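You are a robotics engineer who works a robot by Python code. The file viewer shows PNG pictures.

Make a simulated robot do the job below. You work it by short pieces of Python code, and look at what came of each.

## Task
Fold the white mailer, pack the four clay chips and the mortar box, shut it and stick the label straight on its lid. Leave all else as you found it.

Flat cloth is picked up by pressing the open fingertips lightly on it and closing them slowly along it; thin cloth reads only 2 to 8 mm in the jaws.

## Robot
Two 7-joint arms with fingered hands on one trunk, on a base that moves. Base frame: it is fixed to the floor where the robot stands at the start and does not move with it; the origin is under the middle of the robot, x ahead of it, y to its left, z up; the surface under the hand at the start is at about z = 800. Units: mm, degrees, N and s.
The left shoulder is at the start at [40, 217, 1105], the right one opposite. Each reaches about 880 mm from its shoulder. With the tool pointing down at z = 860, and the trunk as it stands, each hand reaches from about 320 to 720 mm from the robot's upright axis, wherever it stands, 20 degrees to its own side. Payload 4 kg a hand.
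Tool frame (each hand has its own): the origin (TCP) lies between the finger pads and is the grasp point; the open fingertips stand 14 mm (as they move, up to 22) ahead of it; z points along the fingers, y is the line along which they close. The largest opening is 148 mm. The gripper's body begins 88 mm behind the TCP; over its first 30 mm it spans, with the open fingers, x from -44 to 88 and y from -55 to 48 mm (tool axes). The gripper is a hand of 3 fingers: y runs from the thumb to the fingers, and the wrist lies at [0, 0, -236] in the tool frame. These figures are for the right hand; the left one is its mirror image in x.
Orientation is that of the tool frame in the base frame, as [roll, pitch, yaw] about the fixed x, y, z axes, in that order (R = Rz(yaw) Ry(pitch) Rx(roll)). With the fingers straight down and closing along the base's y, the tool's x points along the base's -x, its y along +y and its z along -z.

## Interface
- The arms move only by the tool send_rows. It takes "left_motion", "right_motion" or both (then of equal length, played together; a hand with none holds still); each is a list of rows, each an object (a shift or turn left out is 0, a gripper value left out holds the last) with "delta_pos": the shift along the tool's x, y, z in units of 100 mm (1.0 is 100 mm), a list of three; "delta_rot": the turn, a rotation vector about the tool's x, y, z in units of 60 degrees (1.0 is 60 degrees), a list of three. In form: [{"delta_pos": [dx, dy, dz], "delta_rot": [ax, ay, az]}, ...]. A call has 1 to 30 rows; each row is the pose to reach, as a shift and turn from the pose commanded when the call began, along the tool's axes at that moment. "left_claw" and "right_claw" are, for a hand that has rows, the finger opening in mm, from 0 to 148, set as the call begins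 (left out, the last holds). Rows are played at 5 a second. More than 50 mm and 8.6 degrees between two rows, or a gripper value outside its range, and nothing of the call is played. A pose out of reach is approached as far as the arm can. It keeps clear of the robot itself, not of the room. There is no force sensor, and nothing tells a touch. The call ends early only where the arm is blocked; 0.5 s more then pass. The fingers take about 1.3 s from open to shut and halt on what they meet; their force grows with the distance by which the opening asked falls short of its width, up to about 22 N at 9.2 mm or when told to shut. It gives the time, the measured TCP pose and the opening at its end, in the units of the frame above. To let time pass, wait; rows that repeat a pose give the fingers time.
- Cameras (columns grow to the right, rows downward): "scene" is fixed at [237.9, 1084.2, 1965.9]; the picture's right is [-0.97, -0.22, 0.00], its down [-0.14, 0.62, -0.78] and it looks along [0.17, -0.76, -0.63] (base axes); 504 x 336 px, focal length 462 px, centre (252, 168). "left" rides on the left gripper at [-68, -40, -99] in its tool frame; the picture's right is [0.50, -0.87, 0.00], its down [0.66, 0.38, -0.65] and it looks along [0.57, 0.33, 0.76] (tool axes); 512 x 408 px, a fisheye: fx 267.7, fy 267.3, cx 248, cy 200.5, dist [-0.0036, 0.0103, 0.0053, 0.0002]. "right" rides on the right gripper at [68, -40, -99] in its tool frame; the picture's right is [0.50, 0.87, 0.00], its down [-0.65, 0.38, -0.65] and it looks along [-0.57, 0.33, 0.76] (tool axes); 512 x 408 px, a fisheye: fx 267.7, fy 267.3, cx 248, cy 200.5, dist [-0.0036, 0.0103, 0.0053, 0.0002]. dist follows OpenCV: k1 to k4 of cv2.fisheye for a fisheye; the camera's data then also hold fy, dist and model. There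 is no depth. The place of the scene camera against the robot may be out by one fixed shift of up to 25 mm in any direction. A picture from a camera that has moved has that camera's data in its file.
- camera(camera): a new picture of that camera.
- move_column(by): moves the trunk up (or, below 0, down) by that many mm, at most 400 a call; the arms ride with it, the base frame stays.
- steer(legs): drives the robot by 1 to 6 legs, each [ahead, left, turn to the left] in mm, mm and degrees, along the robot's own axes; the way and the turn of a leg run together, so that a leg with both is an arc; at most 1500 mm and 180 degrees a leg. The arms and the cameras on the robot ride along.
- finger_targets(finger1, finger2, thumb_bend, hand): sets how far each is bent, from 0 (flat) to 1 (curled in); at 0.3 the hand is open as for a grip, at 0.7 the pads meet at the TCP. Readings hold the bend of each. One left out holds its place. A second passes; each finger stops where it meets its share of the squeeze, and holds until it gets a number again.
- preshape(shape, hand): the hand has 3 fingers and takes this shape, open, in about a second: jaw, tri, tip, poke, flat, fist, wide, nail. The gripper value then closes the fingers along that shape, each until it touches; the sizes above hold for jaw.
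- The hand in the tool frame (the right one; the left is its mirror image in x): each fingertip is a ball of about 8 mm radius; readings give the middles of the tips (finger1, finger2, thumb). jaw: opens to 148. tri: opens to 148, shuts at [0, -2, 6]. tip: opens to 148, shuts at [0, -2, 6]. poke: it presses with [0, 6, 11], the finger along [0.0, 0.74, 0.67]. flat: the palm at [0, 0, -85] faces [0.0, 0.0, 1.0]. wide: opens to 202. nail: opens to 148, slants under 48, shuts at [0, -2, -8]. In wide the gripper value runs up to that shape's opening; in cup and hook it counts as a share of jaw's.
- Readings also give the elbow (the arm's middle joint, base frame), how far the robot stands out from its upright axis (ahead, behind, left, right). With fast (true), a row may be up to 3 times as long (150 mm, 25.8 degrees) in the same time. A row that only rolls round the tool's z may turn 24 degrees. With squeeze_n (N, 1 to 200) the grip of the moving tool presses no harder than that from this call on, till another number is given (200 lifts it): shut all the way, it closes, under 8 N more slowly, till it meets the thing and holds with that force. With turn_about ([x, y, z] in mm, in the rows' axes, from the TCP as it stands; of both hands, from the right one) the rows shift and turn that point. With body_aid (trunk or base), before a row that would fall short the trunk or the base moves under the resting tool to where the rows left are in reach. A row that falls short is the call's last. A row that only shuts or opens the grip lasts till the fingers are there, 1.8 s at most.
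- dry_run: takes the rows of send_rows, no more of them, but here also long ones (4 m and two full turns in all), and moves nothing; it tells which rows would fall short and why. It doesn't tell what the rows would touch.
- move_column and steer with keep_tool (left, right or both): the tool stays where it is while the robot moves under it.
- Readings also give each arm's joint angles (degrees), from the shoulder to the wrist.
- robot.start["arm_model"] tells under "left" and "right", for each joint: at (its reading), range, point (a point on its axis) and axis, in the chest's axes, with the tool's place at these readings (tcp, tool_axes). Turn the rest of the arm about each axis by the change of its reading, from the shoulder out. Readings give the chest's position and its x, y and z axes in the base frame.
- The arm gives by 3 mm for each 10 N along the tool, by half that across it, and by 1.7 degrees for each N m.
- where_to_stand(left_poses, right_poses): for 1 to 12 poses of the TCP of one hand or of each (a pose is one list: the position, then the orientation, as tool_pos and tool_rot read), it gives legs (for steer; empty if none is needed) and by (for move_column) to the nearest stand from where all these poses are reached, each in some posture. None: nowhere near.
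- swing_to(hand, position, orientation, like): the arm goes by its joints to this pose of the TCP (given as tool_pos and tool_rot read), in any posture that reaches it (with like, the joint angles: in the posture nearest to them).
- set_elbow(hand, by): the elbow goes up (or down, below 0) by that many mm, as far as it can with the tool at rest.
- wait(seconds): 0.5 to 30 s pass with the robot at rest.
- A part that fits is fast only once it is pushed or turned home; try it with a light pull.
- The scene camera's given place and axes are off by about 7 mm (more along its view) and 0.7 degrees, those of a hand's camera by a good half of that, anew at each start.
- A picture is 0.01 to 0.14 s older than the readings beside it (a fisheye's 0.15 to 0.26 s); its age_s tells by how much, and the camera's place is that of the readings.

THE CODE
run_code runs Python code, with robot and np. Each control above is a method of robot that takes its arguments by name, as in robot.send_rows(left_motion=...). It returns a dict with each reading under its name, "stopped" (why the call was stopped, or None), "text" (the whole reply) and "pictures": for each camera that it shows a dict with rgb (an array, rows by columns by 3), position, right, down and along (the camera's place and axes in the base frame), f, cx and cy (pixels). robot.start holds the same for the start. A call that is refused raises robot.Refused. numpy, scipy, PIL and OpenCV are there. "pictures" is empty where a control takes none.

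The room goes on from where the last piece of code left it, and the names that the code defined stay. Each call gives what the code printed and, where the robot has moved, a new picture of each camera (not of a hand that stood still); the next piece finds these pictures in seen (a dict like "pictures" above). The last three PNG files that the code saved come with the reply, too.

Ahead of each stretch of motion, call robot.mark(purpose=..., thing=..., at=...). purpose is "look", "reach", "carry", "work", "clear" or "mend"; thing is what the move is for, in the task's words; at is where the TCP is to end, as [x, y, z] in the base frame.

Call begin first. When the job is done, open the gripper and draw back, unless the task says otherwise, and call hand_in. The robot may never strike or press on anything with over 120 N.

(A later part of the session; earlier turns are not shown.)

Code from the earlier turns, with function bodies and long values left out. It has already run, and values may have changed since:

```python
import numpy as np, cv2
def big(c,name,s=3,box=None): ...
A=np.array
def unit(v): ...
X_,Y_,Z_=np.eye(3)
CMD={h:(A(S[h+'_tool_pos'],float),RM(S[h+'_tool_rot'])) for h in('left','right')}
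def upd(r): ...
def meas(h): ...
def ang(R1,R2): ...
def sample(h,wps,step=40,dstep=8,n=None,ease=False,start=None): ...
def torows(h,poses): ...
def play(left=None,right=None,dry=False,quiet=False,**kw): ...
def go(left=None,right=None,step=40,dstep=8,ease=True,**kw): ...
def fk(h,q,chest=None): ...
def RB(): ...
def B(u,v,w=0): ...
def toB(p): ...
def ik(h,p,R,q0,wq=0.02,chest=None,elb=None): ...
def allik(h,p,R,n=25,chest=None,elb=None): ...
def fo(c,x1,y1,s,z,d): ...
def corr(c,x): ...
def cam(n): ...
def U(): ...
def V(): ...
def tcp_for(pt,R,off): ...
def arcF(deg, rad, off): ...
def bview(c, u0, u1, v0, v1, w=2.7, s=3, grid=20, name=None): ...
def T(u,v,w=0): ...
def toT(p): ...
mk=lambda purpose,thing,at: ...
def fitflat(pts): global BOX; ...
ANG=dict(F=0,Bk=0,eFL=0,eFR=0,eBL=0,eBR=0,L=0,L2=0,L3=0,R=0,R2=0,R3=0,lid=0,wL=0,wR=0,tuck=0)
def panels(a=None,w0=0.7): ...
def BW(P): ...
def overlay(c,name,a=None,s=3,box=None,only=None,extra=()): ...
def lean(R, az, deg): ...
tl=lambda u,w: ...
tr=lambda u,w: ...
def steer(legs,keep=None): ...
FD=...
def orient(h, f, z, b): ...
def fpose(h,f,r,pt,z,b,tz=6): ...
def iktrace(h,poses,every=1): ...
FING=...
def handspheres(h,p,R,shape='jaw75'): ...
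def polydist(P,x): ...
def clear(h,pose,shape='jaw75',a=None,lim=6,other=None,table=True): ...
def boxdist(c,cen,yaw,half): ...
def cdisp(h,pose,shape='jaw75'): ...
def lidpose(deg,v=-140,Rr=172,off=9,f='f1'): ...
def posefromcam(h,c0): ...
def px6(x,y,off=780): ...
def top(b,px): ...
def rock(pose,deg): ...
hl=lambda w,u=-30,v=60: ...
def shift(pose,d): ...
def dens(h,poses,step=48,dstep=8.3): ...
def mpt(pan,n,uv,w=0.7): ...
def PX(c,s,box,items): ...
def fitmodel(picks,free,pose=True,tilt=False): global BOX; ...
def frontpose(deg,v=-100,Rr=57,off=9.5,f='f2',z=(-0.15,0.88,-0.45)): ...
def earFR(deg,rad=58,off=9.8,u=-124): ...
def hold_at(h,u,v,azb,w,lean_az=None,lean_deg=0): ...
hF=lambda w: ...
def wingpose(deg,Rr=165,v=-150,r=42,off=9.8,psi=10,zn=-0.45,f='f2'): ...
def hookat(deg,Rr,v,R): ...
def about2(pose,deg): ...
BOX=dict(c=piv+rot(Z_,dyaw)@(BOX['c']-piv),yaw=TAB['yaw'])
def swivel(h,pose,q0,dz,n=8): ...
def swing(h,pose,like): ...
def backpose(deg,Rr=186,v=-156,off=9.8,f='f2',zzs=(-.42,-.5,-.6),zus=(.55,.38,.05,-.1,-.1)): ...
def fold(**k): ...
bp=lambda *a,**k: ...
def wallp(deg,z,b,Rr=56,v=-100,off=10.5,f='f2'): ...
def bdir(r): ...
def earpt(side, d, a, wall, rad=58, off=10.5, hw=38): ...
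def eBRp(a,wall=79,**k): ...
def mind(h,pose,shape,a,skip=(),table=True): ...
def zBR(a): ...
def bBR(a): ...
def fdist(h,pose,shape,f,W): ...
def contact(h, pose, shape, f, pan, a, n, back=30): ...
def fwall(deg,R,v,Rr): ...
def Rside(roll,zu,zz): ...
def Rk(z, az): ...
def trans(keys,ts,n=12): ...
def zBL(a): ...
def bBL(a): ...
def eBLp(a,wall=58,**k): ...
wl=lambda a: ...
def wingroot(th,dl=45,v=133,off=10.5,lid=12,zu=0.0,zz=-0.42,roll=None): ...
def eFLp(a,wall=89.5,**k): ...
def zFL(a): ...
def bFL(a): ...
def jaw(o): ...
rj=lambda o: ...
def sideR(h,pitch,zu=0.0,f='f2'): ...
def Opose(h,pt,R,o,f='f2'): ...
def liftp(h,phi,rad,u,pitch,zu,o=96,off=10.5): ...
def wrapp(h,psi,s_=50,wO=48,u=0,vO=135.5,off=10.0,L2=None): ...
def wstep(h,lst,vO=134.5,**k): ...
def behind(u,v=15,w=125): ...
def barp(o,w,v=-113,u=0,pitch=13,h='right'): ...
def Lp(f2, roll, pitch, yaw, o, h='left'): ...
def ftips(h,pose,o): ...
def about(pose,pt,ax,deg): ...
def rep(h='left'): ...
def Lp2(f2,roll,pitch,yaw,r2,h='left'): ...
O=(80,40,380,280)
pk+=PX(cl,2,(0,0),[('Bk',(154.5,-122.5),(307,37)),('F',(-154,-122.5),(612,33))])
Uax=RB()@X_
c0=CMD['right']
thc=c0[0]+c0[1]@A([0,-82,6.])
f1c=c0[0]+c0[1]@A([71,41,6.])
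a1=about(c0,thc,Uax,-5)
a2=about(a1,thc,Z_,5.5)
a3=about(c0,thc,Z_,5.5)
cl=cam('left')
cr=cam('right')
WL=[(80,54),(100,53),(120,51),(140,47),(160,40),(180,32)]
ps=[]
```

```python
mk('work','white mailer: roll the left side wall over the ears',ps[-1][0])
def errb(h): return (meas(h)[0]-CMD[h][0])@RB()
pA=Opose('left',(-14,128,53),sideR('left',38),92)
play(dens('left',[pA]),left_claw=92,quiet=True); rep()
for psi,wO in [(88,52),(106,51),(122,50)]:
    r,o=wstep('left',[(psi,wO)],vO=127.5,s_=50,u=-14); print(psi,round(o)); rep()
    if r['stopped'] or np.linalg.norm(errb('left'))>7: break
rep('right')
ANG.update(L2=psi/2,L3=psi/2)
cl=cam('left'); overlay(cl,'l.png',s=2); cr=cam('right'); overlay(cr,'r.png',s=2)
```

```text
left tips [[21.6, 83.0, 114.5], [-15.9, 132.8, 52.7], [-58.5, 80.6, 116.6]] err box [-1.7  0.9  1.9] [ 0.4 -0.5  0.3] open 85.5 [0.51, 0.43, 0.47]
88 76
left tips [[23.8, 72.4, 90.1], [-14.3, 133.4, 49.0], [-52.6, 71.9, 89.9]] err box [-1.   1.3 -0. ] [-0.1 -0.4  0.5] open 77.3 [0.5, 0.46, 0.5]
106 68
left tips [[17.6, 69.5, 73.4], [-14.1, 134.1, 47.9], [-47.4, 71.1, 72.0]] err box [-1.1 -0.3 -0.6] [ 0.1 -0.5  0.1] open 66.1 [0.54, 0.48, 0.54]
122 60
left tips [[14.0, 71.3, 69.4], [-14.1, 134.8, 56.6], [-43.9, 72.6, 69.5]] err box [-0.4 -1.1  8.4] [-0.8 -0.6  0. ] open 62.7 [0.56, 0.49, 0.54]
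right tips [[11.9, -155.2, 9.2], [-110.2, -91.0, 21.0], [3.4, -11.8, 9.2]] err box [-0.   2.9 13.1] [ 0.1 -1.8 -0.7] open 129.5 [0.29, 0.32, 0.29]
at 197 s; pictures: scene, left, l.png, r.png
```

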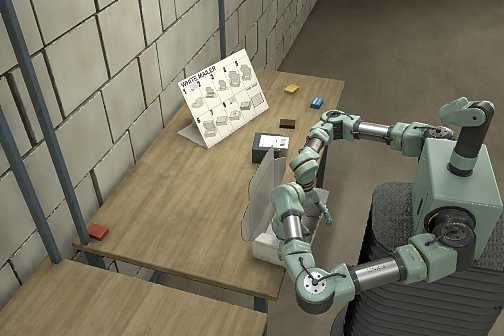

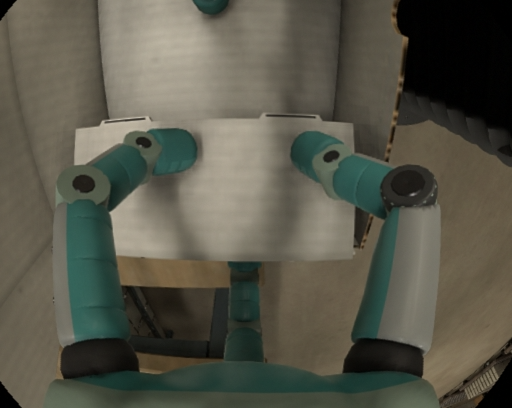

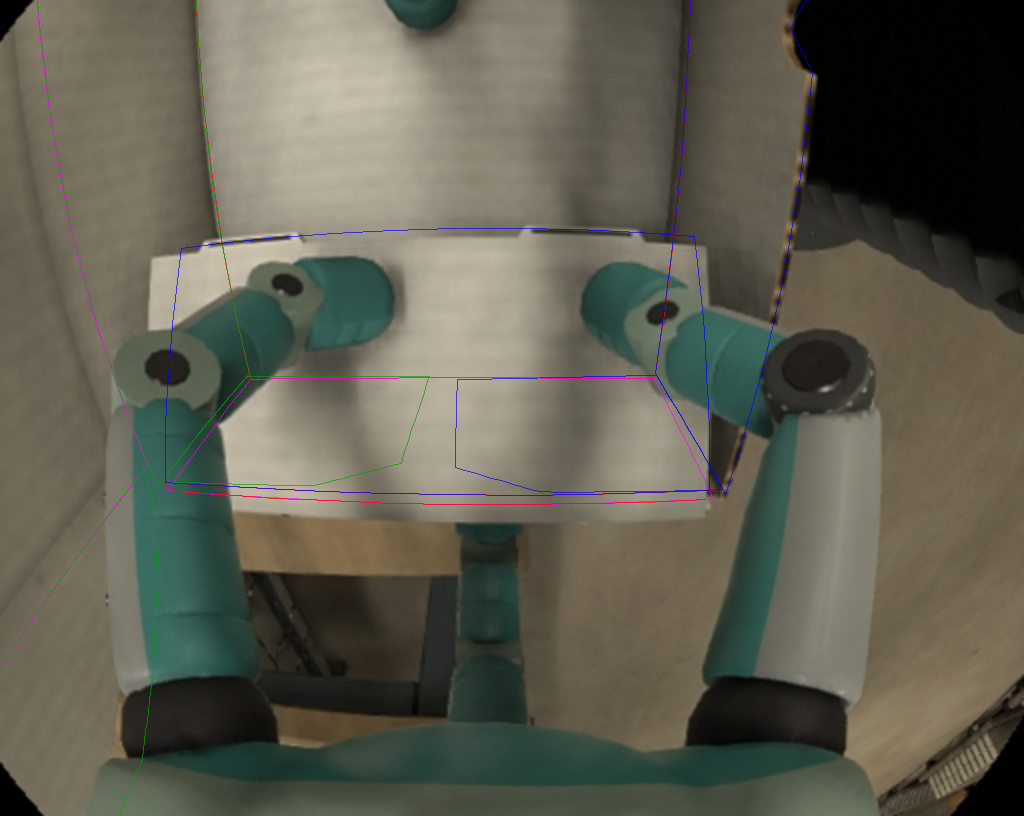

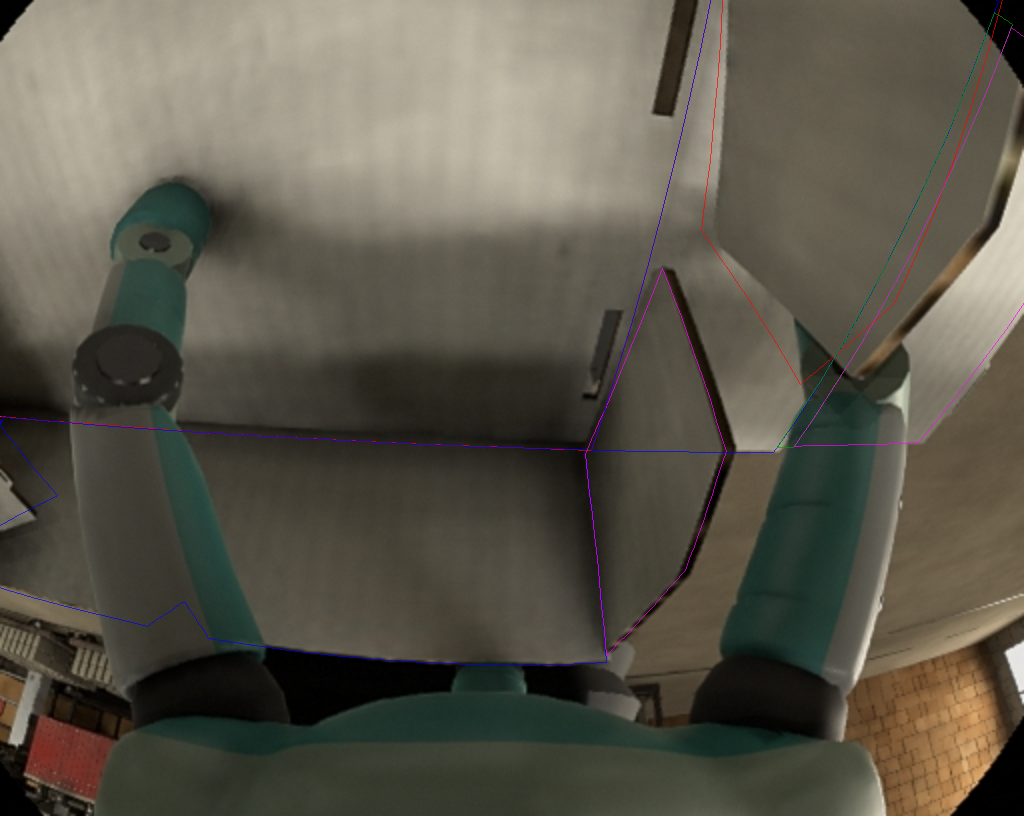

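```python
pk=PX(cr,2,(0,0),[('eBR',(136,-199.5),(858,385)),('eBR',(148,-176),(995,225)),('eBR',(84,-199.5),(716,243))])
fitmodel(pk,['Bk','eBR'],pose=False)
ANG.update(L=89,L2=30,L3=80)
def barq(o,w,v=-108,u=2,pitch=13,h='right'):
    return barp(o,w,v,u,pitch,h)
othL=handspheres('left',*meas('left'),jaw(62))
aR=dict(F=81)
def mindist(h,pose,shape,pan,a=None,pre=''):
    W=BW(panels(a)[pan][0]); return min((polydist(W,c)-r-0.9,n) for n,c,r in handspheres(h,*pose,shape) if n.startswith(pre))
for w in (95,90,86,82):
    p=barq(72,w); print(w,mindist('right',p,jaw(72),'eBR',aR),mindist('right',p,jaw(72),'eFR',aR),clear('right',p,jaw(72),a=aR,lim=8,other=othL))
a90=dict(F=90,Bk=90)
for w in (80,76,72):
    p=barq(40,w); print(w,mindist('right',p,jaw(40),'eBR',a90),mindist('right',p,jaw(40),'eFR',a90),clear('right',p,jaw(40),a=a90,lim=8,other=othL))
c0=CMD['right']
up1=shift(c0,RB()@A([-3,-3,50])); up2=shift(about(c0,c0[0],Z_,6),RB()@A([5,-8,100]))
pre=barq(72,108)
mid=sample('right',[pre],n=2,start=up2)[0]; mid=shift(mid,[0,0,8])
path=sample('right',[up1,up2],n=4)+sample('right',[mid,pre],start=up2)
for i,p in enumerate(path): print(i,np.round(toB(p[0])),clear('right',p,'jaw148' if i<4 else jaw(72),a=dict(F=84),lim=10,other=othL))
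iktrace('right',path,3)
```

```text
c [341.7  11.5] T [-253.7   16.1] yaw -8.3 tilt None {'Bk': 74.6, 'eBR': 85.5}
res [2.4 0.6 7.9]
95 (np.float64(6.941153455226425), 'f12') (np.float64(11.556881188831936), 'f22') f12/eBR:7
90 (np.float64(1.9493612110306526), 'f12') (np.float64(6.6278079250160875), 'f22') f12/eBR:2 f11/eBR:4 f22/eFR:7
86 (np.float64(-2.036048912324112), 'f12') (np.float64(2.695741396057898), 'f22') f12/eBR:-2 f11/eBR:1 f22/eFR:3 f21/eFR:6
82 (np.float64(-5.987151773360836), 'f12') (np.float64(-1.1877996741067256), 'f22') f12/eBR:-6 f22/eFR:-1 f11/eBR:-1 f21/eFR:3
80 (np.float64(1.1233965729676343), 'f12') (np.float64(1.423664276551032), 'f22') f12/eBR:1 f22/eFR:1 f11/eBR:2 f21/eFR:3
76 (np.float64(-2.8596346939996375), 'f12') (np.float64(-2.5580435840140736), 'f22') f12/eBR:-3 f22/eFR:-3 f11/eBR:-1 f21/eFR:0
72 (np.float64(-6.824539774764436), 'f12') (np.float64(-6.519871364527972), 'f22') f12/eBR:-7 f22/eFR:-7 f11/eBR:-3 f21/eFR:-2
0 [-35. -91.  31.] f21/F:0 thtip/base:9 f1tip/R:9 f10/eBR:10
1 [-36. -92.  56.] 
2 [-32. -95.  81.] 
3 [-28. -97. 106.] 
4 [-26. -98. 110.] 
5 [ -23. -100.  113.] 
6 [ -20. -101.  117.] 
7 [ -17. -102.  121.] 
8 [ -15. -103.  124.] 
9 [ -12. -104.  127.] 
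10 [  -9. -105.  127.] 
11 [  -6. -106.  128.] 
12 [  -4. -107.  129.] 
13 [  -1. -108.  130.] 
14 [   2. -109.  131.] 
0 e0.0 [  80.    26.7  -84.5  105.6 -128.4  115.7  -15.6] elb [ 243.4 -341.8 1052.7] wr [ -1.  -88.4 264.2]
3 e0.0 [  89.3   27.   -83.5  104.8 -122.3  121.4  -24.7] elb [ 247.1 -343.5 1108.7] wr [  5.1 -91.4 339.1]
6 e0.0 [  79.    39.1  -69.   114.5 -119.2  105.5  -25.5] elb [ 206.  -413.4 1062.1] wr [  -6.4 -179.7  338.5]
9 e0.0 [  63.8   48.6  -54.8  118.5 -110.2   85.3  -32.6] elb [ 149.8 -462.4 1009.4] wr [ -10.9 -258.4  304.4]
12 e0.0 [ 44.7  52.1 -41.1 115.7 -93.4  66.1 -51.2] elb [  94.  -481.1  953.8] wr [  -6.4 -316.   237.4]
14 e0.0 [ 32.9  48.7 -31.7 110.2 -79.7  62.2 -71.4] elb [  68.  -469.3  909.9] wr [   2.  -338.5  183.7]
at 197 s; pictures: none, as the robot has not moved
```

```python
ANG.update(Bk=76,eBR=84)
pre=barq(84,104,u=3)
mid=shift(sample('right',[pre],n=2,start=up2)[0],[0,0,8])
p1=sample('right',[up1,up2],n=4); p2=sample('right',[mid,pre],start=up2,ease=True)
print([clear('right',p,jaw(84),a=dict(F=78),lim=8,other=othL) for p in p2])
r=robot.dry_run(right_motion=torows('right',p1+p2)); print(r['text'])
if r['text'].startswith('every row'):
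    mk('mend','white mailer: right ears, to hold both walls upright',pre[0])
    upd(robot.preshape(shape='jaw',hand='right'))
    play(right=p1,quiet=True,squeeze_n=200); rep('right')
    play(right=p2,right_claw=84); rep('right'); rep()
cl=cam('left'); cr=cam('right'); overlay(cr,'r.png',a=dict(F=78),s=2); overlay(cl,'l.png',a=dict(F=78),s=2)
```

```text
['', '', '', '', '', '', '', '', '', '', '', '']
every row is in reach
right fingertips at the last pose, as now bent (base frame): [[401.0, -109.0, 890.0], [264.0, -86.0, 892.0], [334.0, -70.0, 1011.0]]
right tips [[24.9, -160.3, 93.8], [-107.1, -113.2, 112.8], [-0.1, -21.7, 93.9]] err box [ 1.8 -1.1  0.3] [-0.1 -0.2 -0.1] open 147.8 [0.3, 0.3, 0.3]
["right joints allow a turn about the tool's z of: [330.0, -100.0]"]
right pos [330.1 -93.3 929.5] err [ 1.   2.7 -0.1] angerr 0.3 open 83.8 bend [0.48, 0.48, 0.48] q [33.0, 49.2, -31.9, 112.2, -80.6, 60.9, -69.0] elb [73.0, -472.6, 908.1]
right tips [[45.9, -105.3, 103.3], [-40.0, -104.5, 104.1], [3.3, -88.7, 176.8]] err box [ 0.6  2.8 -0.1] [-0.2  0.1 -0.2] open 83.8 [0.48, 0.48, 0.48]
left tips [[14.7, 70.8, 67.0], [-13.1, 134.0, 54.3], [-42.0, 71.1, 66.4]] err box [ 1.1 -2.3  6.8] [-0.5 -0.3  0. ] open 61.8 [0.57, 0.49, 0.55]
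at 202 s; pictures: scene, right, r.png, l.png
```

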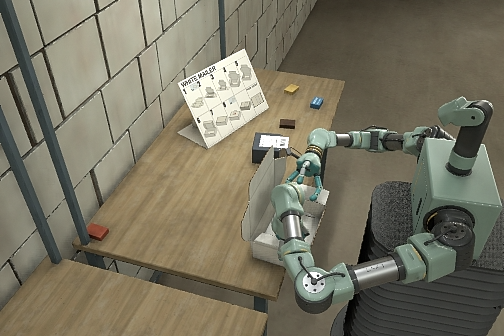

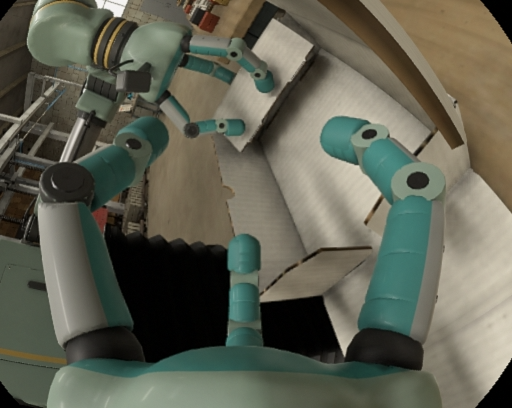

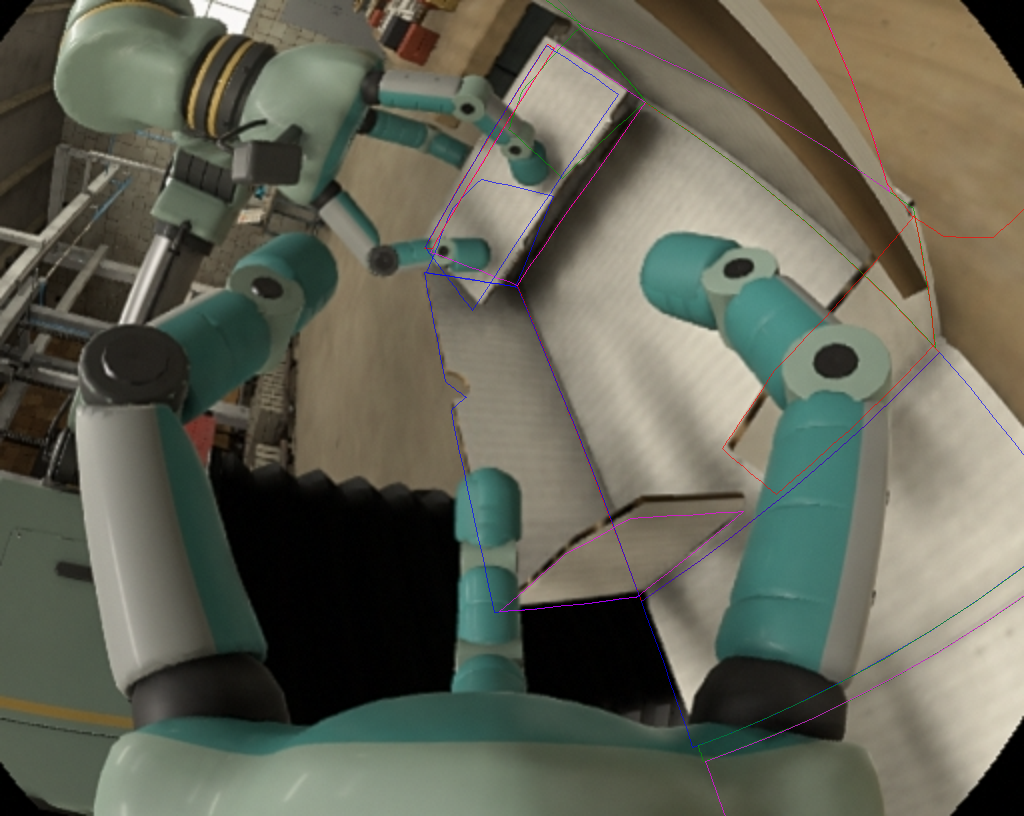

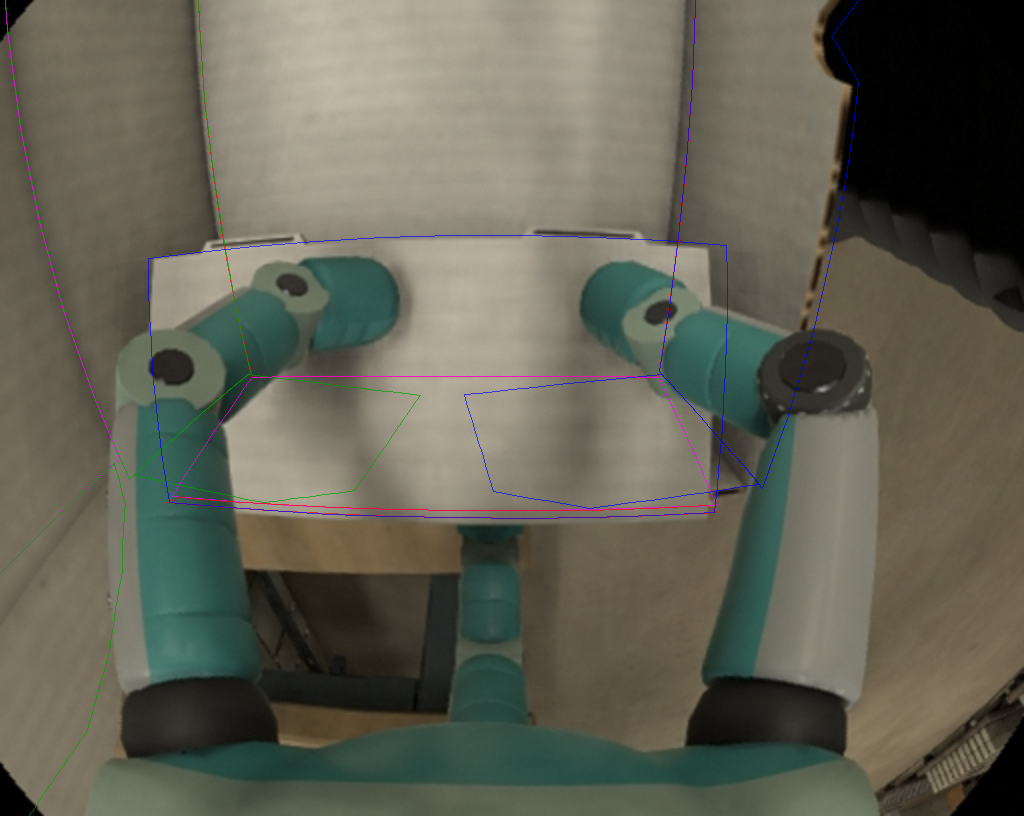

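```python
pk=PX(cr,2,(0,0),[('eFR',(-84,-199.5),(743,494)),('eFR',(-136,-199.5),(642,497)),('eBR',(136,-199.5),(731,447))])+PX(cl,2,(0,0),[('F',(-154,10.7),(850,88))])
ANG['F']=80; fitmodel(pk,['F','eFR','Bk'],pose=False)
mk('work','white mailer: press the right ears down',barq(44,73)[0])
q=barq(84,82,u=3,v=-109)
n=3
play(left=sample('left',[shift(CMD['left'],[0,0,6])],n=n),right=sample('right',[q],n=n,ease=True),quiet=True); rep('right'); rep()
play(right=sample('right',[barq(64,76,u=2,v=-109)],n=2),right_claw=64,quiet=True); rep('right'); rep()
cl=cam('left'); cr=cam('right'); overlay(cr,'r.png',a=dict(F=86,Bk=86),s=2); overlay(cl,'l.png',a=dict(F=86,Bk=86),s=2)
```

```text
c [341.7  11.5] T [-253.7   16.1] yaw -8.3 tilt None {'F': 80.9, 'eFR': 91.7, 'Bk': 75.2}
res [1.4 2.  4.1 4.6]
right tips [[47.0, -107.8, 86.0], [-39.0, -106.9, 84.7], [3.5, -90.9, 157.1]] err box [1.  1.6 2.2] [-0.2 -0.1 -0.3] open 83.1 [0.48, 0.48, 0.48]
left tips [[14.9, 71.0, 67.7], [-13.0, 134.2, 55.1], [-41.9, 71.3, 67.1]] err box [ 1.3 -2.2  1.5] [-0.5 -0.2  0. ] open 61.2 [0.57, 0.49, 0.55]
right tips [[35.6, -109.4, 87.3], [-28.5, -108.4, 84.7], [3.4, -97.4, 133.4]] err box [1.7 0.2 3.1] [-0.2 -0.4 -0.1] open 57.2 [0.57, 0.56, 0.54]
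left tips [[15.4, 70.7, 67.5], [-12.9, 134.5, 54.9], [-41.8, 71.6, 66.9]] err box [ 1.4 -1.9  1.3] [-0.4 -0.3  0. ] open 61.2 [0.57, 0.49, 0.55]
at 205 s; pictures: scene, right, r.png, l.png
```

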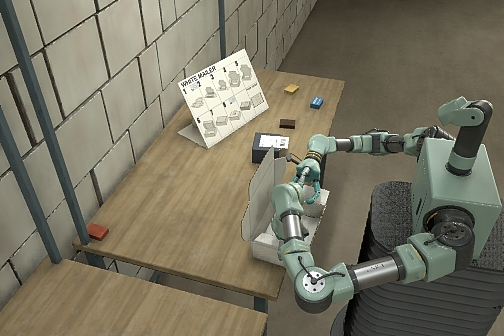

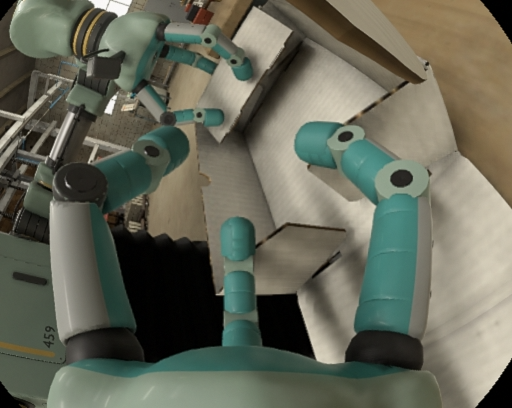

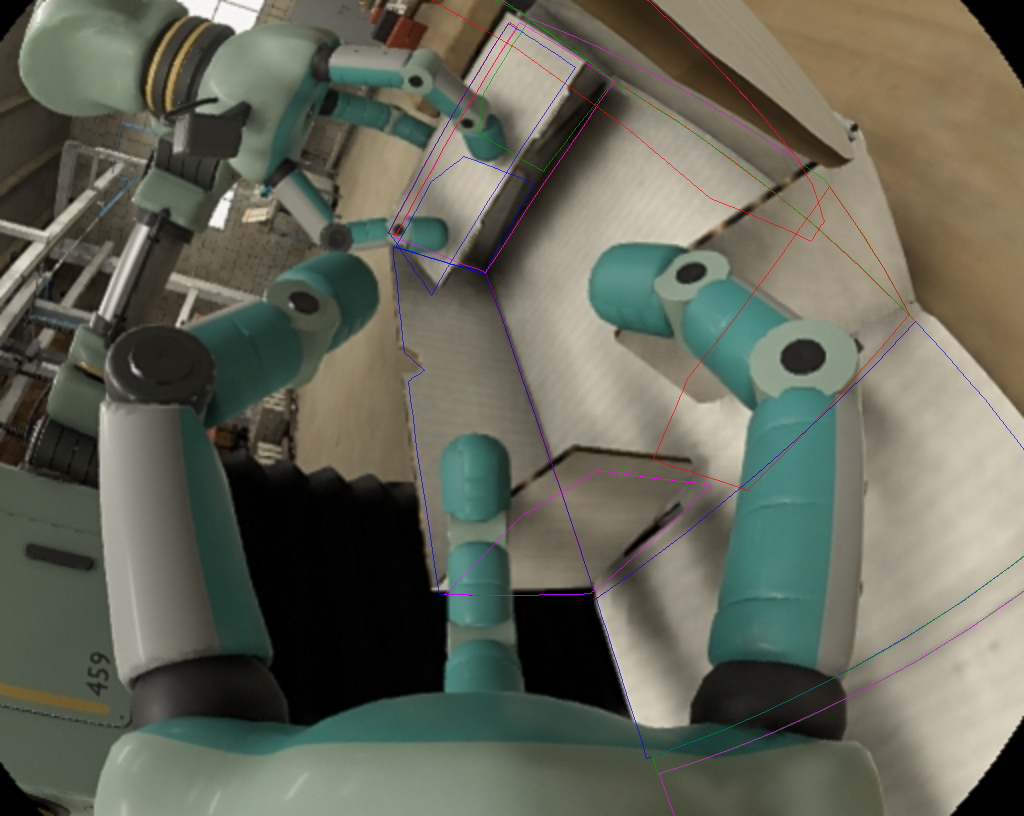

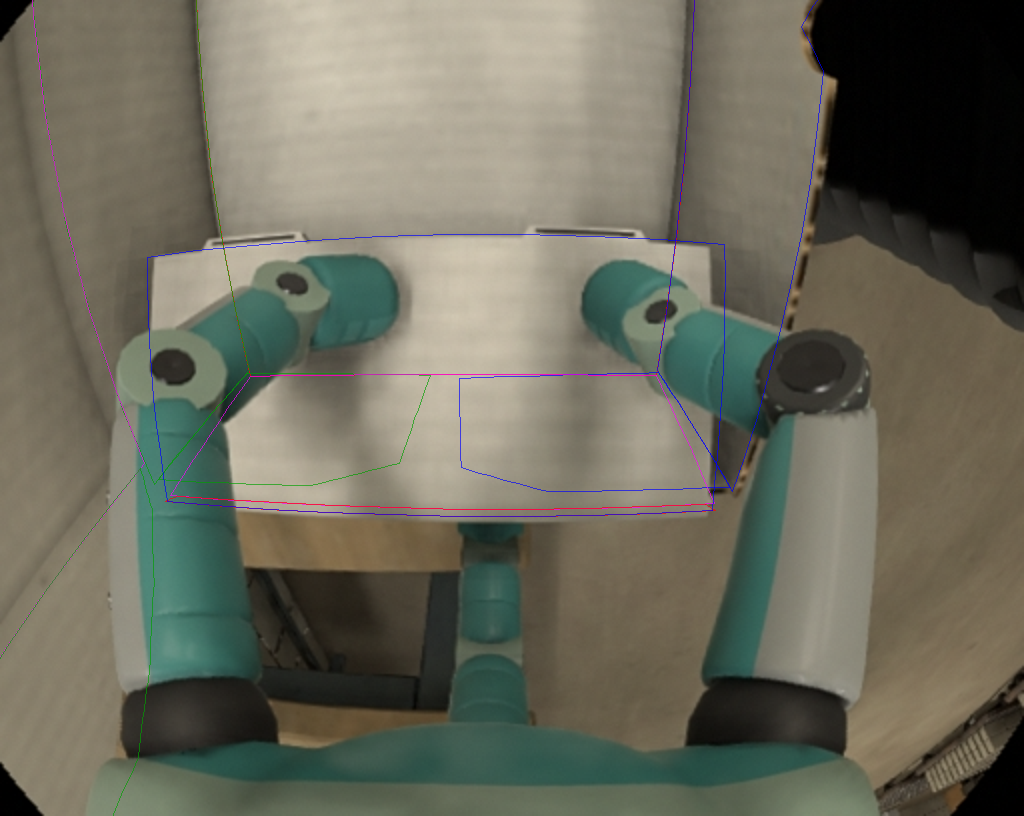

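```python
pk=PX(cr,2,(0,0),[('eFR',(-84,-199.5),(690,461)),('eFR',(-136,-199.5),(577,447)),('F',(-154,-122.5),(434,590)),('eBR',(136,-199.5),(617,335)),('eBR',(84,-199.5),(703,401)),('Bk',(154.5,-122.5),(857,128))])+PX(cl,2,(0,0),[('F',(-154,10.7),(833,80))])
ANG.update(F=84,Bk=79,eFR=100,eBR=105); fitmodel(pk,['F','eFR','Bk','eBR'],pose=False)
overlay(cr,'r.png',s=4,box=(200,30,490,330),only=['eFR','eBR','F','Bk','base'])
P_=panels()
for n in('eFR','eBR'): print(n,np.round(P_[n][0],1).tolist())
for f in('f1','f2'):
    p,R=meas('right'); print(f,[np.round(toB(p+R@(unit(FD['right'][f])*r+Z_*z)),1).tolist() for r,z in FING[jaw(52)]])
```

```text
c [341.7  11.5] T [-253.7   16.1] yaw -8.3 tilt None {'F': 84.1, 'eFR': 99.9, 'Bk': 77.4, 'eBR': 107.8}
res [1.1 1.4 3.8 0.9 2.  8.9 3. ]
eFR [[-82.2, -122.5, 2.7], [-6.8, -109.2, 10.4], [-12.1, -109.2, 62.2], [-36.3, -113.3, 71.7], [-89.2, -122.5, 70.3]]
eBR [[82.4, -122.5, 2.7], [10.9, -99.0, 18.7], [22.3, -99.0, 69.4], [46.7, -106.2, 76.3], [97.3, -122.5, 69.0]]
f1 [[33.9, -199.9, 103.1], [56.8, -158.0, 80.0], [42.8, -126.5, 80.8], [33.2, -108.2, 82.2]]
f2 [[-26.8, -199.8, 102.6], [-49.2, -157.8, 79.2], [-35.1, -126.4, 80.3], [-25.5, -108.1, 81.7]]
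at 205 s; pictures: r.png
```

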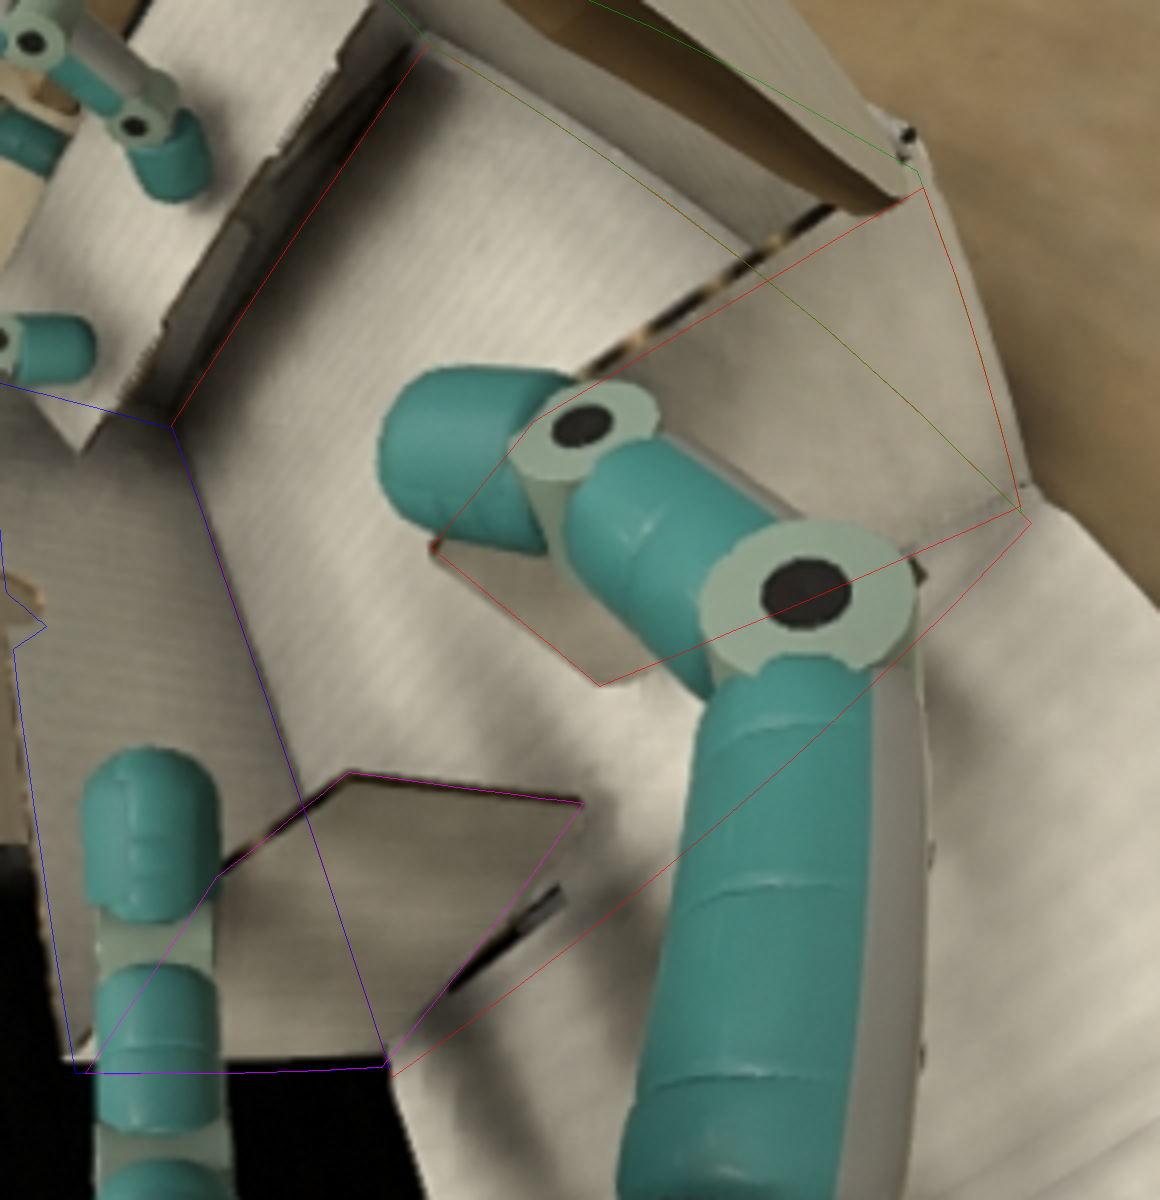

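```python
mk('mend','white mailer: right ears',barq(75,70,u=2,v=-102,pitch=17)[0])
c0=CMD['right']
play(right=sample('right',[shift(c0,RB()@A([0,-1,20]))],n=2),quiet=True)
q=barq(75,94,u=3,v=-101,pitch=17)
play(right=sample('right',[q],n=2),right_claw=75,quiet=True); rep('right'); rep()
cr=cam('right'); cl=cam('left')
ANG.update(F=81,Bk=76,eFR=90,eBR=88)
overlay(cr,'r.png',s=4,box=(200,30,490,330),only=['eFR','eBR','F','Bk','base'])
print(mindist('right',meas('right'),jaw(75),'eBR'),mindist('right',meas('right'),jaw(75),'eFR'))
```

```text
right tips [[43.5, -100.0, 98.6], [-34.7, -99.8, 97.0], [4.4, -79.1, 161.5]] err box [1.5 2.  3.2] [ 0.  -0.  -0.2] open 75.1 [0.5, 0.5, 0.5]
left tips [[16.1, 69.7, 66.3], [-12.7, 134.4, 54.7], [-41.6, 71.5, 66.7]] err box [ 1.6 -2.   1.1] [-0.4 -0.3  0. ] open 61.1 [0.57, 0.49, 0.55]
(np.float64(12.429190065248735), 'f11') (np.float64(15.379317433913352), 'f21')
at 207 s; pictures: scene, right, r.png
```

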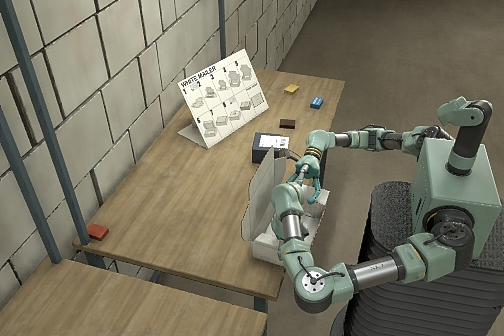

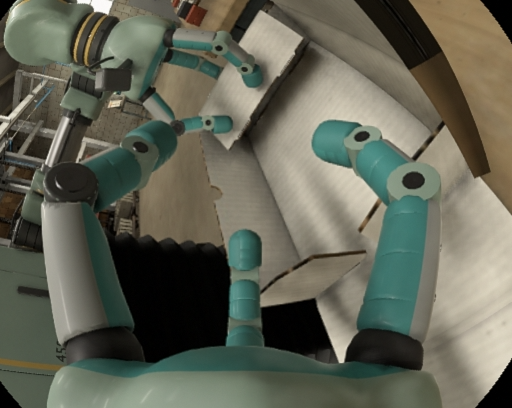

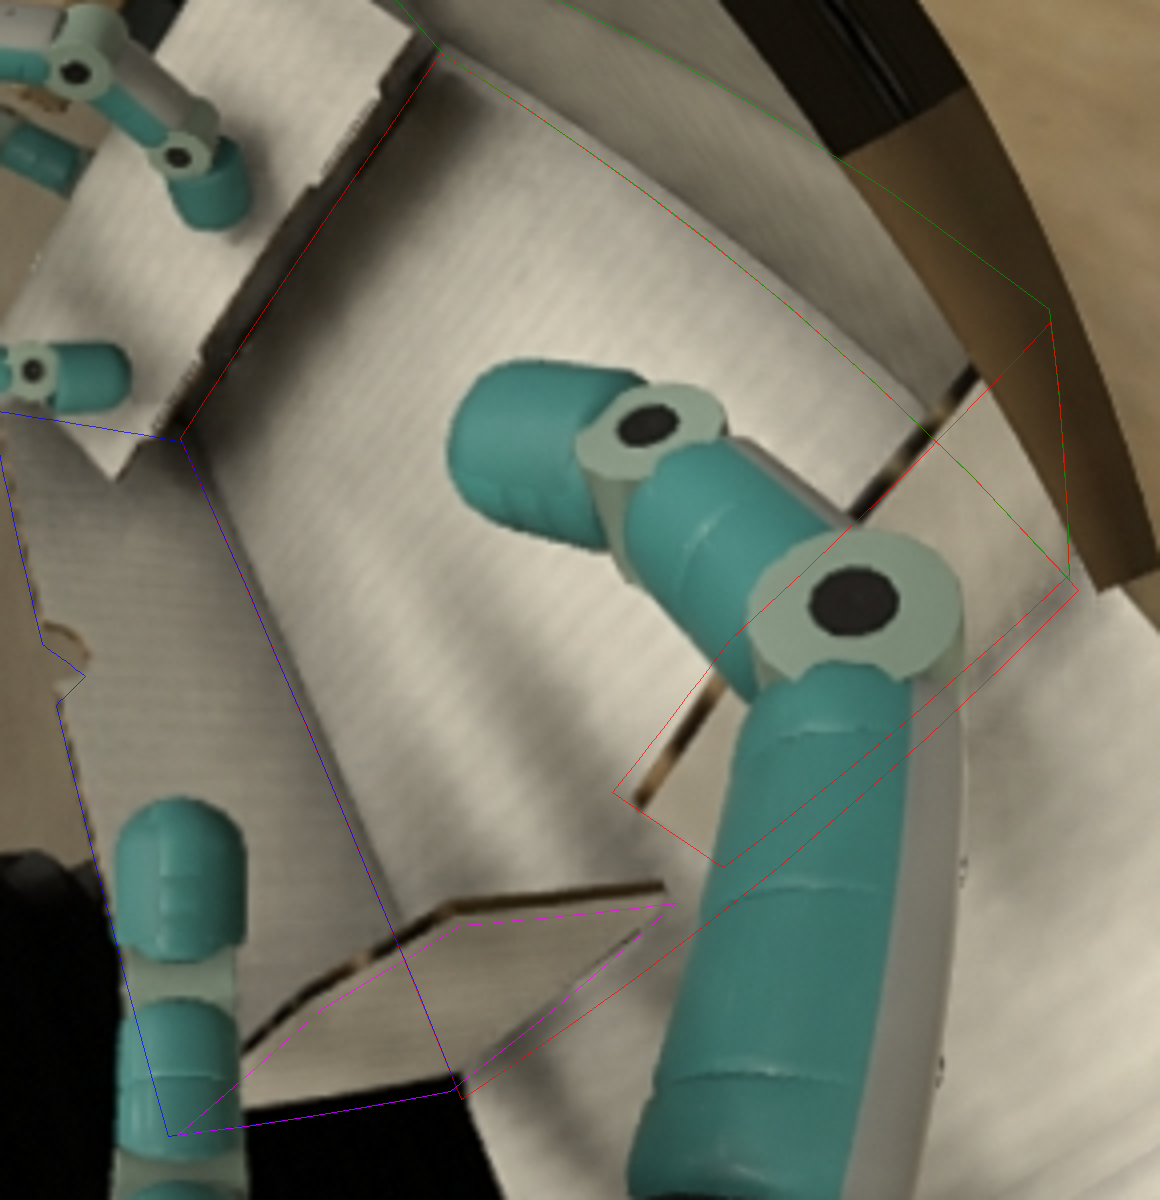

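```python
mk('work','white mailer: press the right ears down',barq(75,70,u=2,v=-109,pitch=15)[0])
qs=[barq(75,90,u=2.5,v=-108.5,pitch=15),barq(75,84,u=2.5,v=-108.5,pitch=15),barq(75,79,u=2,v=-109,pitch=15),barq(75,74,u=1.5,v=-109.5,pitch=15)]
play(right=dens('right',qs),quiet=True); rep('right'); rep()
cr=cam('right'); cl=cam('left')
ANG.update(F=86,Bk=84,eFR=92,eBR=88)
overlay(cr,'r.png',s=4,box=(200,30,490,330),only=['eFR','eBR','F','Bk','base']); overlay(cl,'l.png',s=2)
```

```text
right tips [[42.3, -106.3, 87.8], [-36.3, -105.8, 87.3], [2.2, -89.4, 148.8]] err box [1.5 1.9 8.2] [-0.2 -0.5 -0.2] open 71.9 [0.51, 0.52, 0.5]
left tips [[15.9, 69.9, 66.2], [-12.5, 133.7, 55.0], [-41.8, 71.7, 66.3]] err box [ 1.4 -1.8  0.9] [-0.4 -0.5  0.1] open 61.1 [0.57, 0.49, 0.55]
at 208 s; pictures: scene, right, r.png, l.png
```

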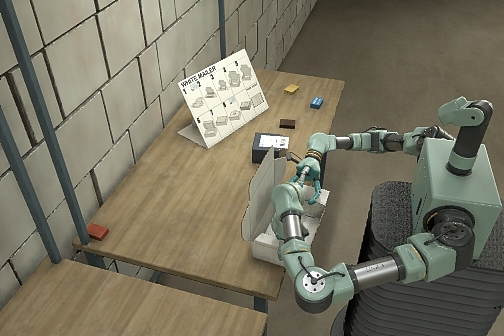

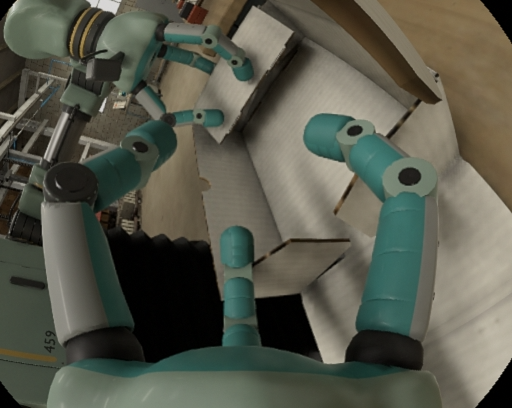

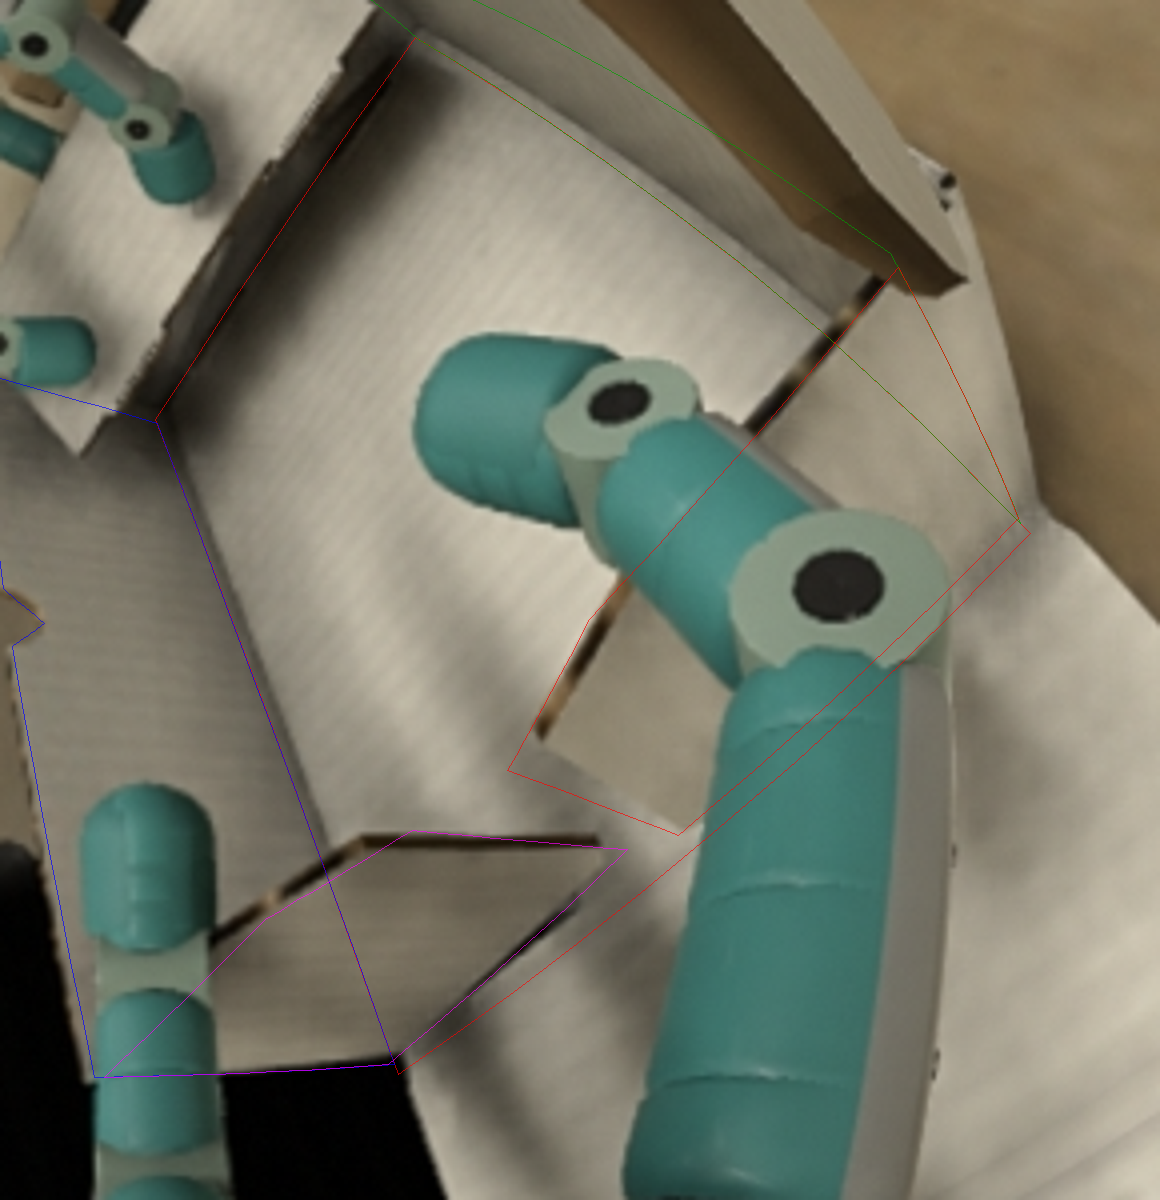

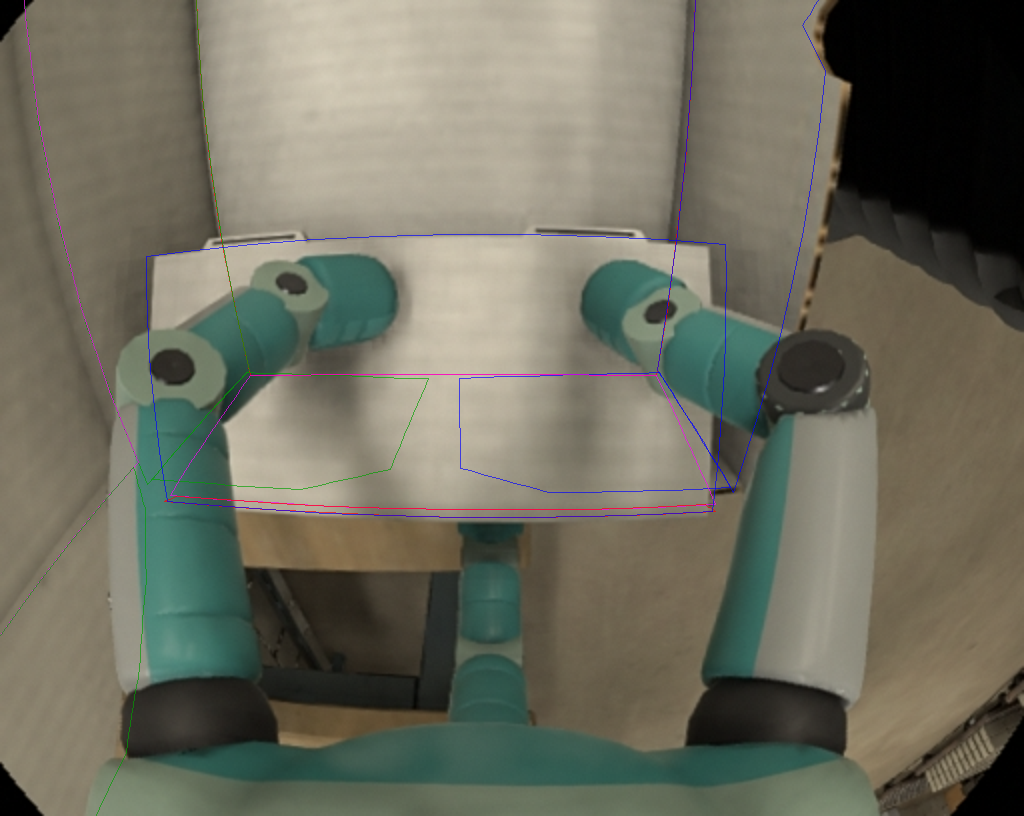

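```python
play(right=sample('right',[barq(56,72,u=0,v=-110.5,pitch=16)],n=2),right_claw=56,quiet=True); rep('right'); rep()
cr=cam('right'); cl=cam('left')
ANG.update(F=86,Bk=84,eFR=92,eBR=88)
overlay(cr,'r.png',s=4,box=(200,30,490,330),only=['eFR','eBR','F','Bk','base']); overlay(cl,'l.png',s=2)
```

```text
right tips [[32.3, -107.2, 91.2], [-23.9, -108.8, 85.6], [2.5, -94.7, 129.6]] err box [2.7 1.9 6.6] [-0.1 -0.7 -0.2] open 52.7 [0.59, 0.59, 0.55]
left tips [[17.8, 69.9, 67.5], [-11.7, 133.4, 55.6], [-41.7, 71.7, 64.9]] err box [ 2.1 -2.2  1.4] [-0.2 -0.4  0.1] open 59.4 [0.56, 0.49, 0.56]
at 209 s; pictures: scene, right, r.png, l.png
```

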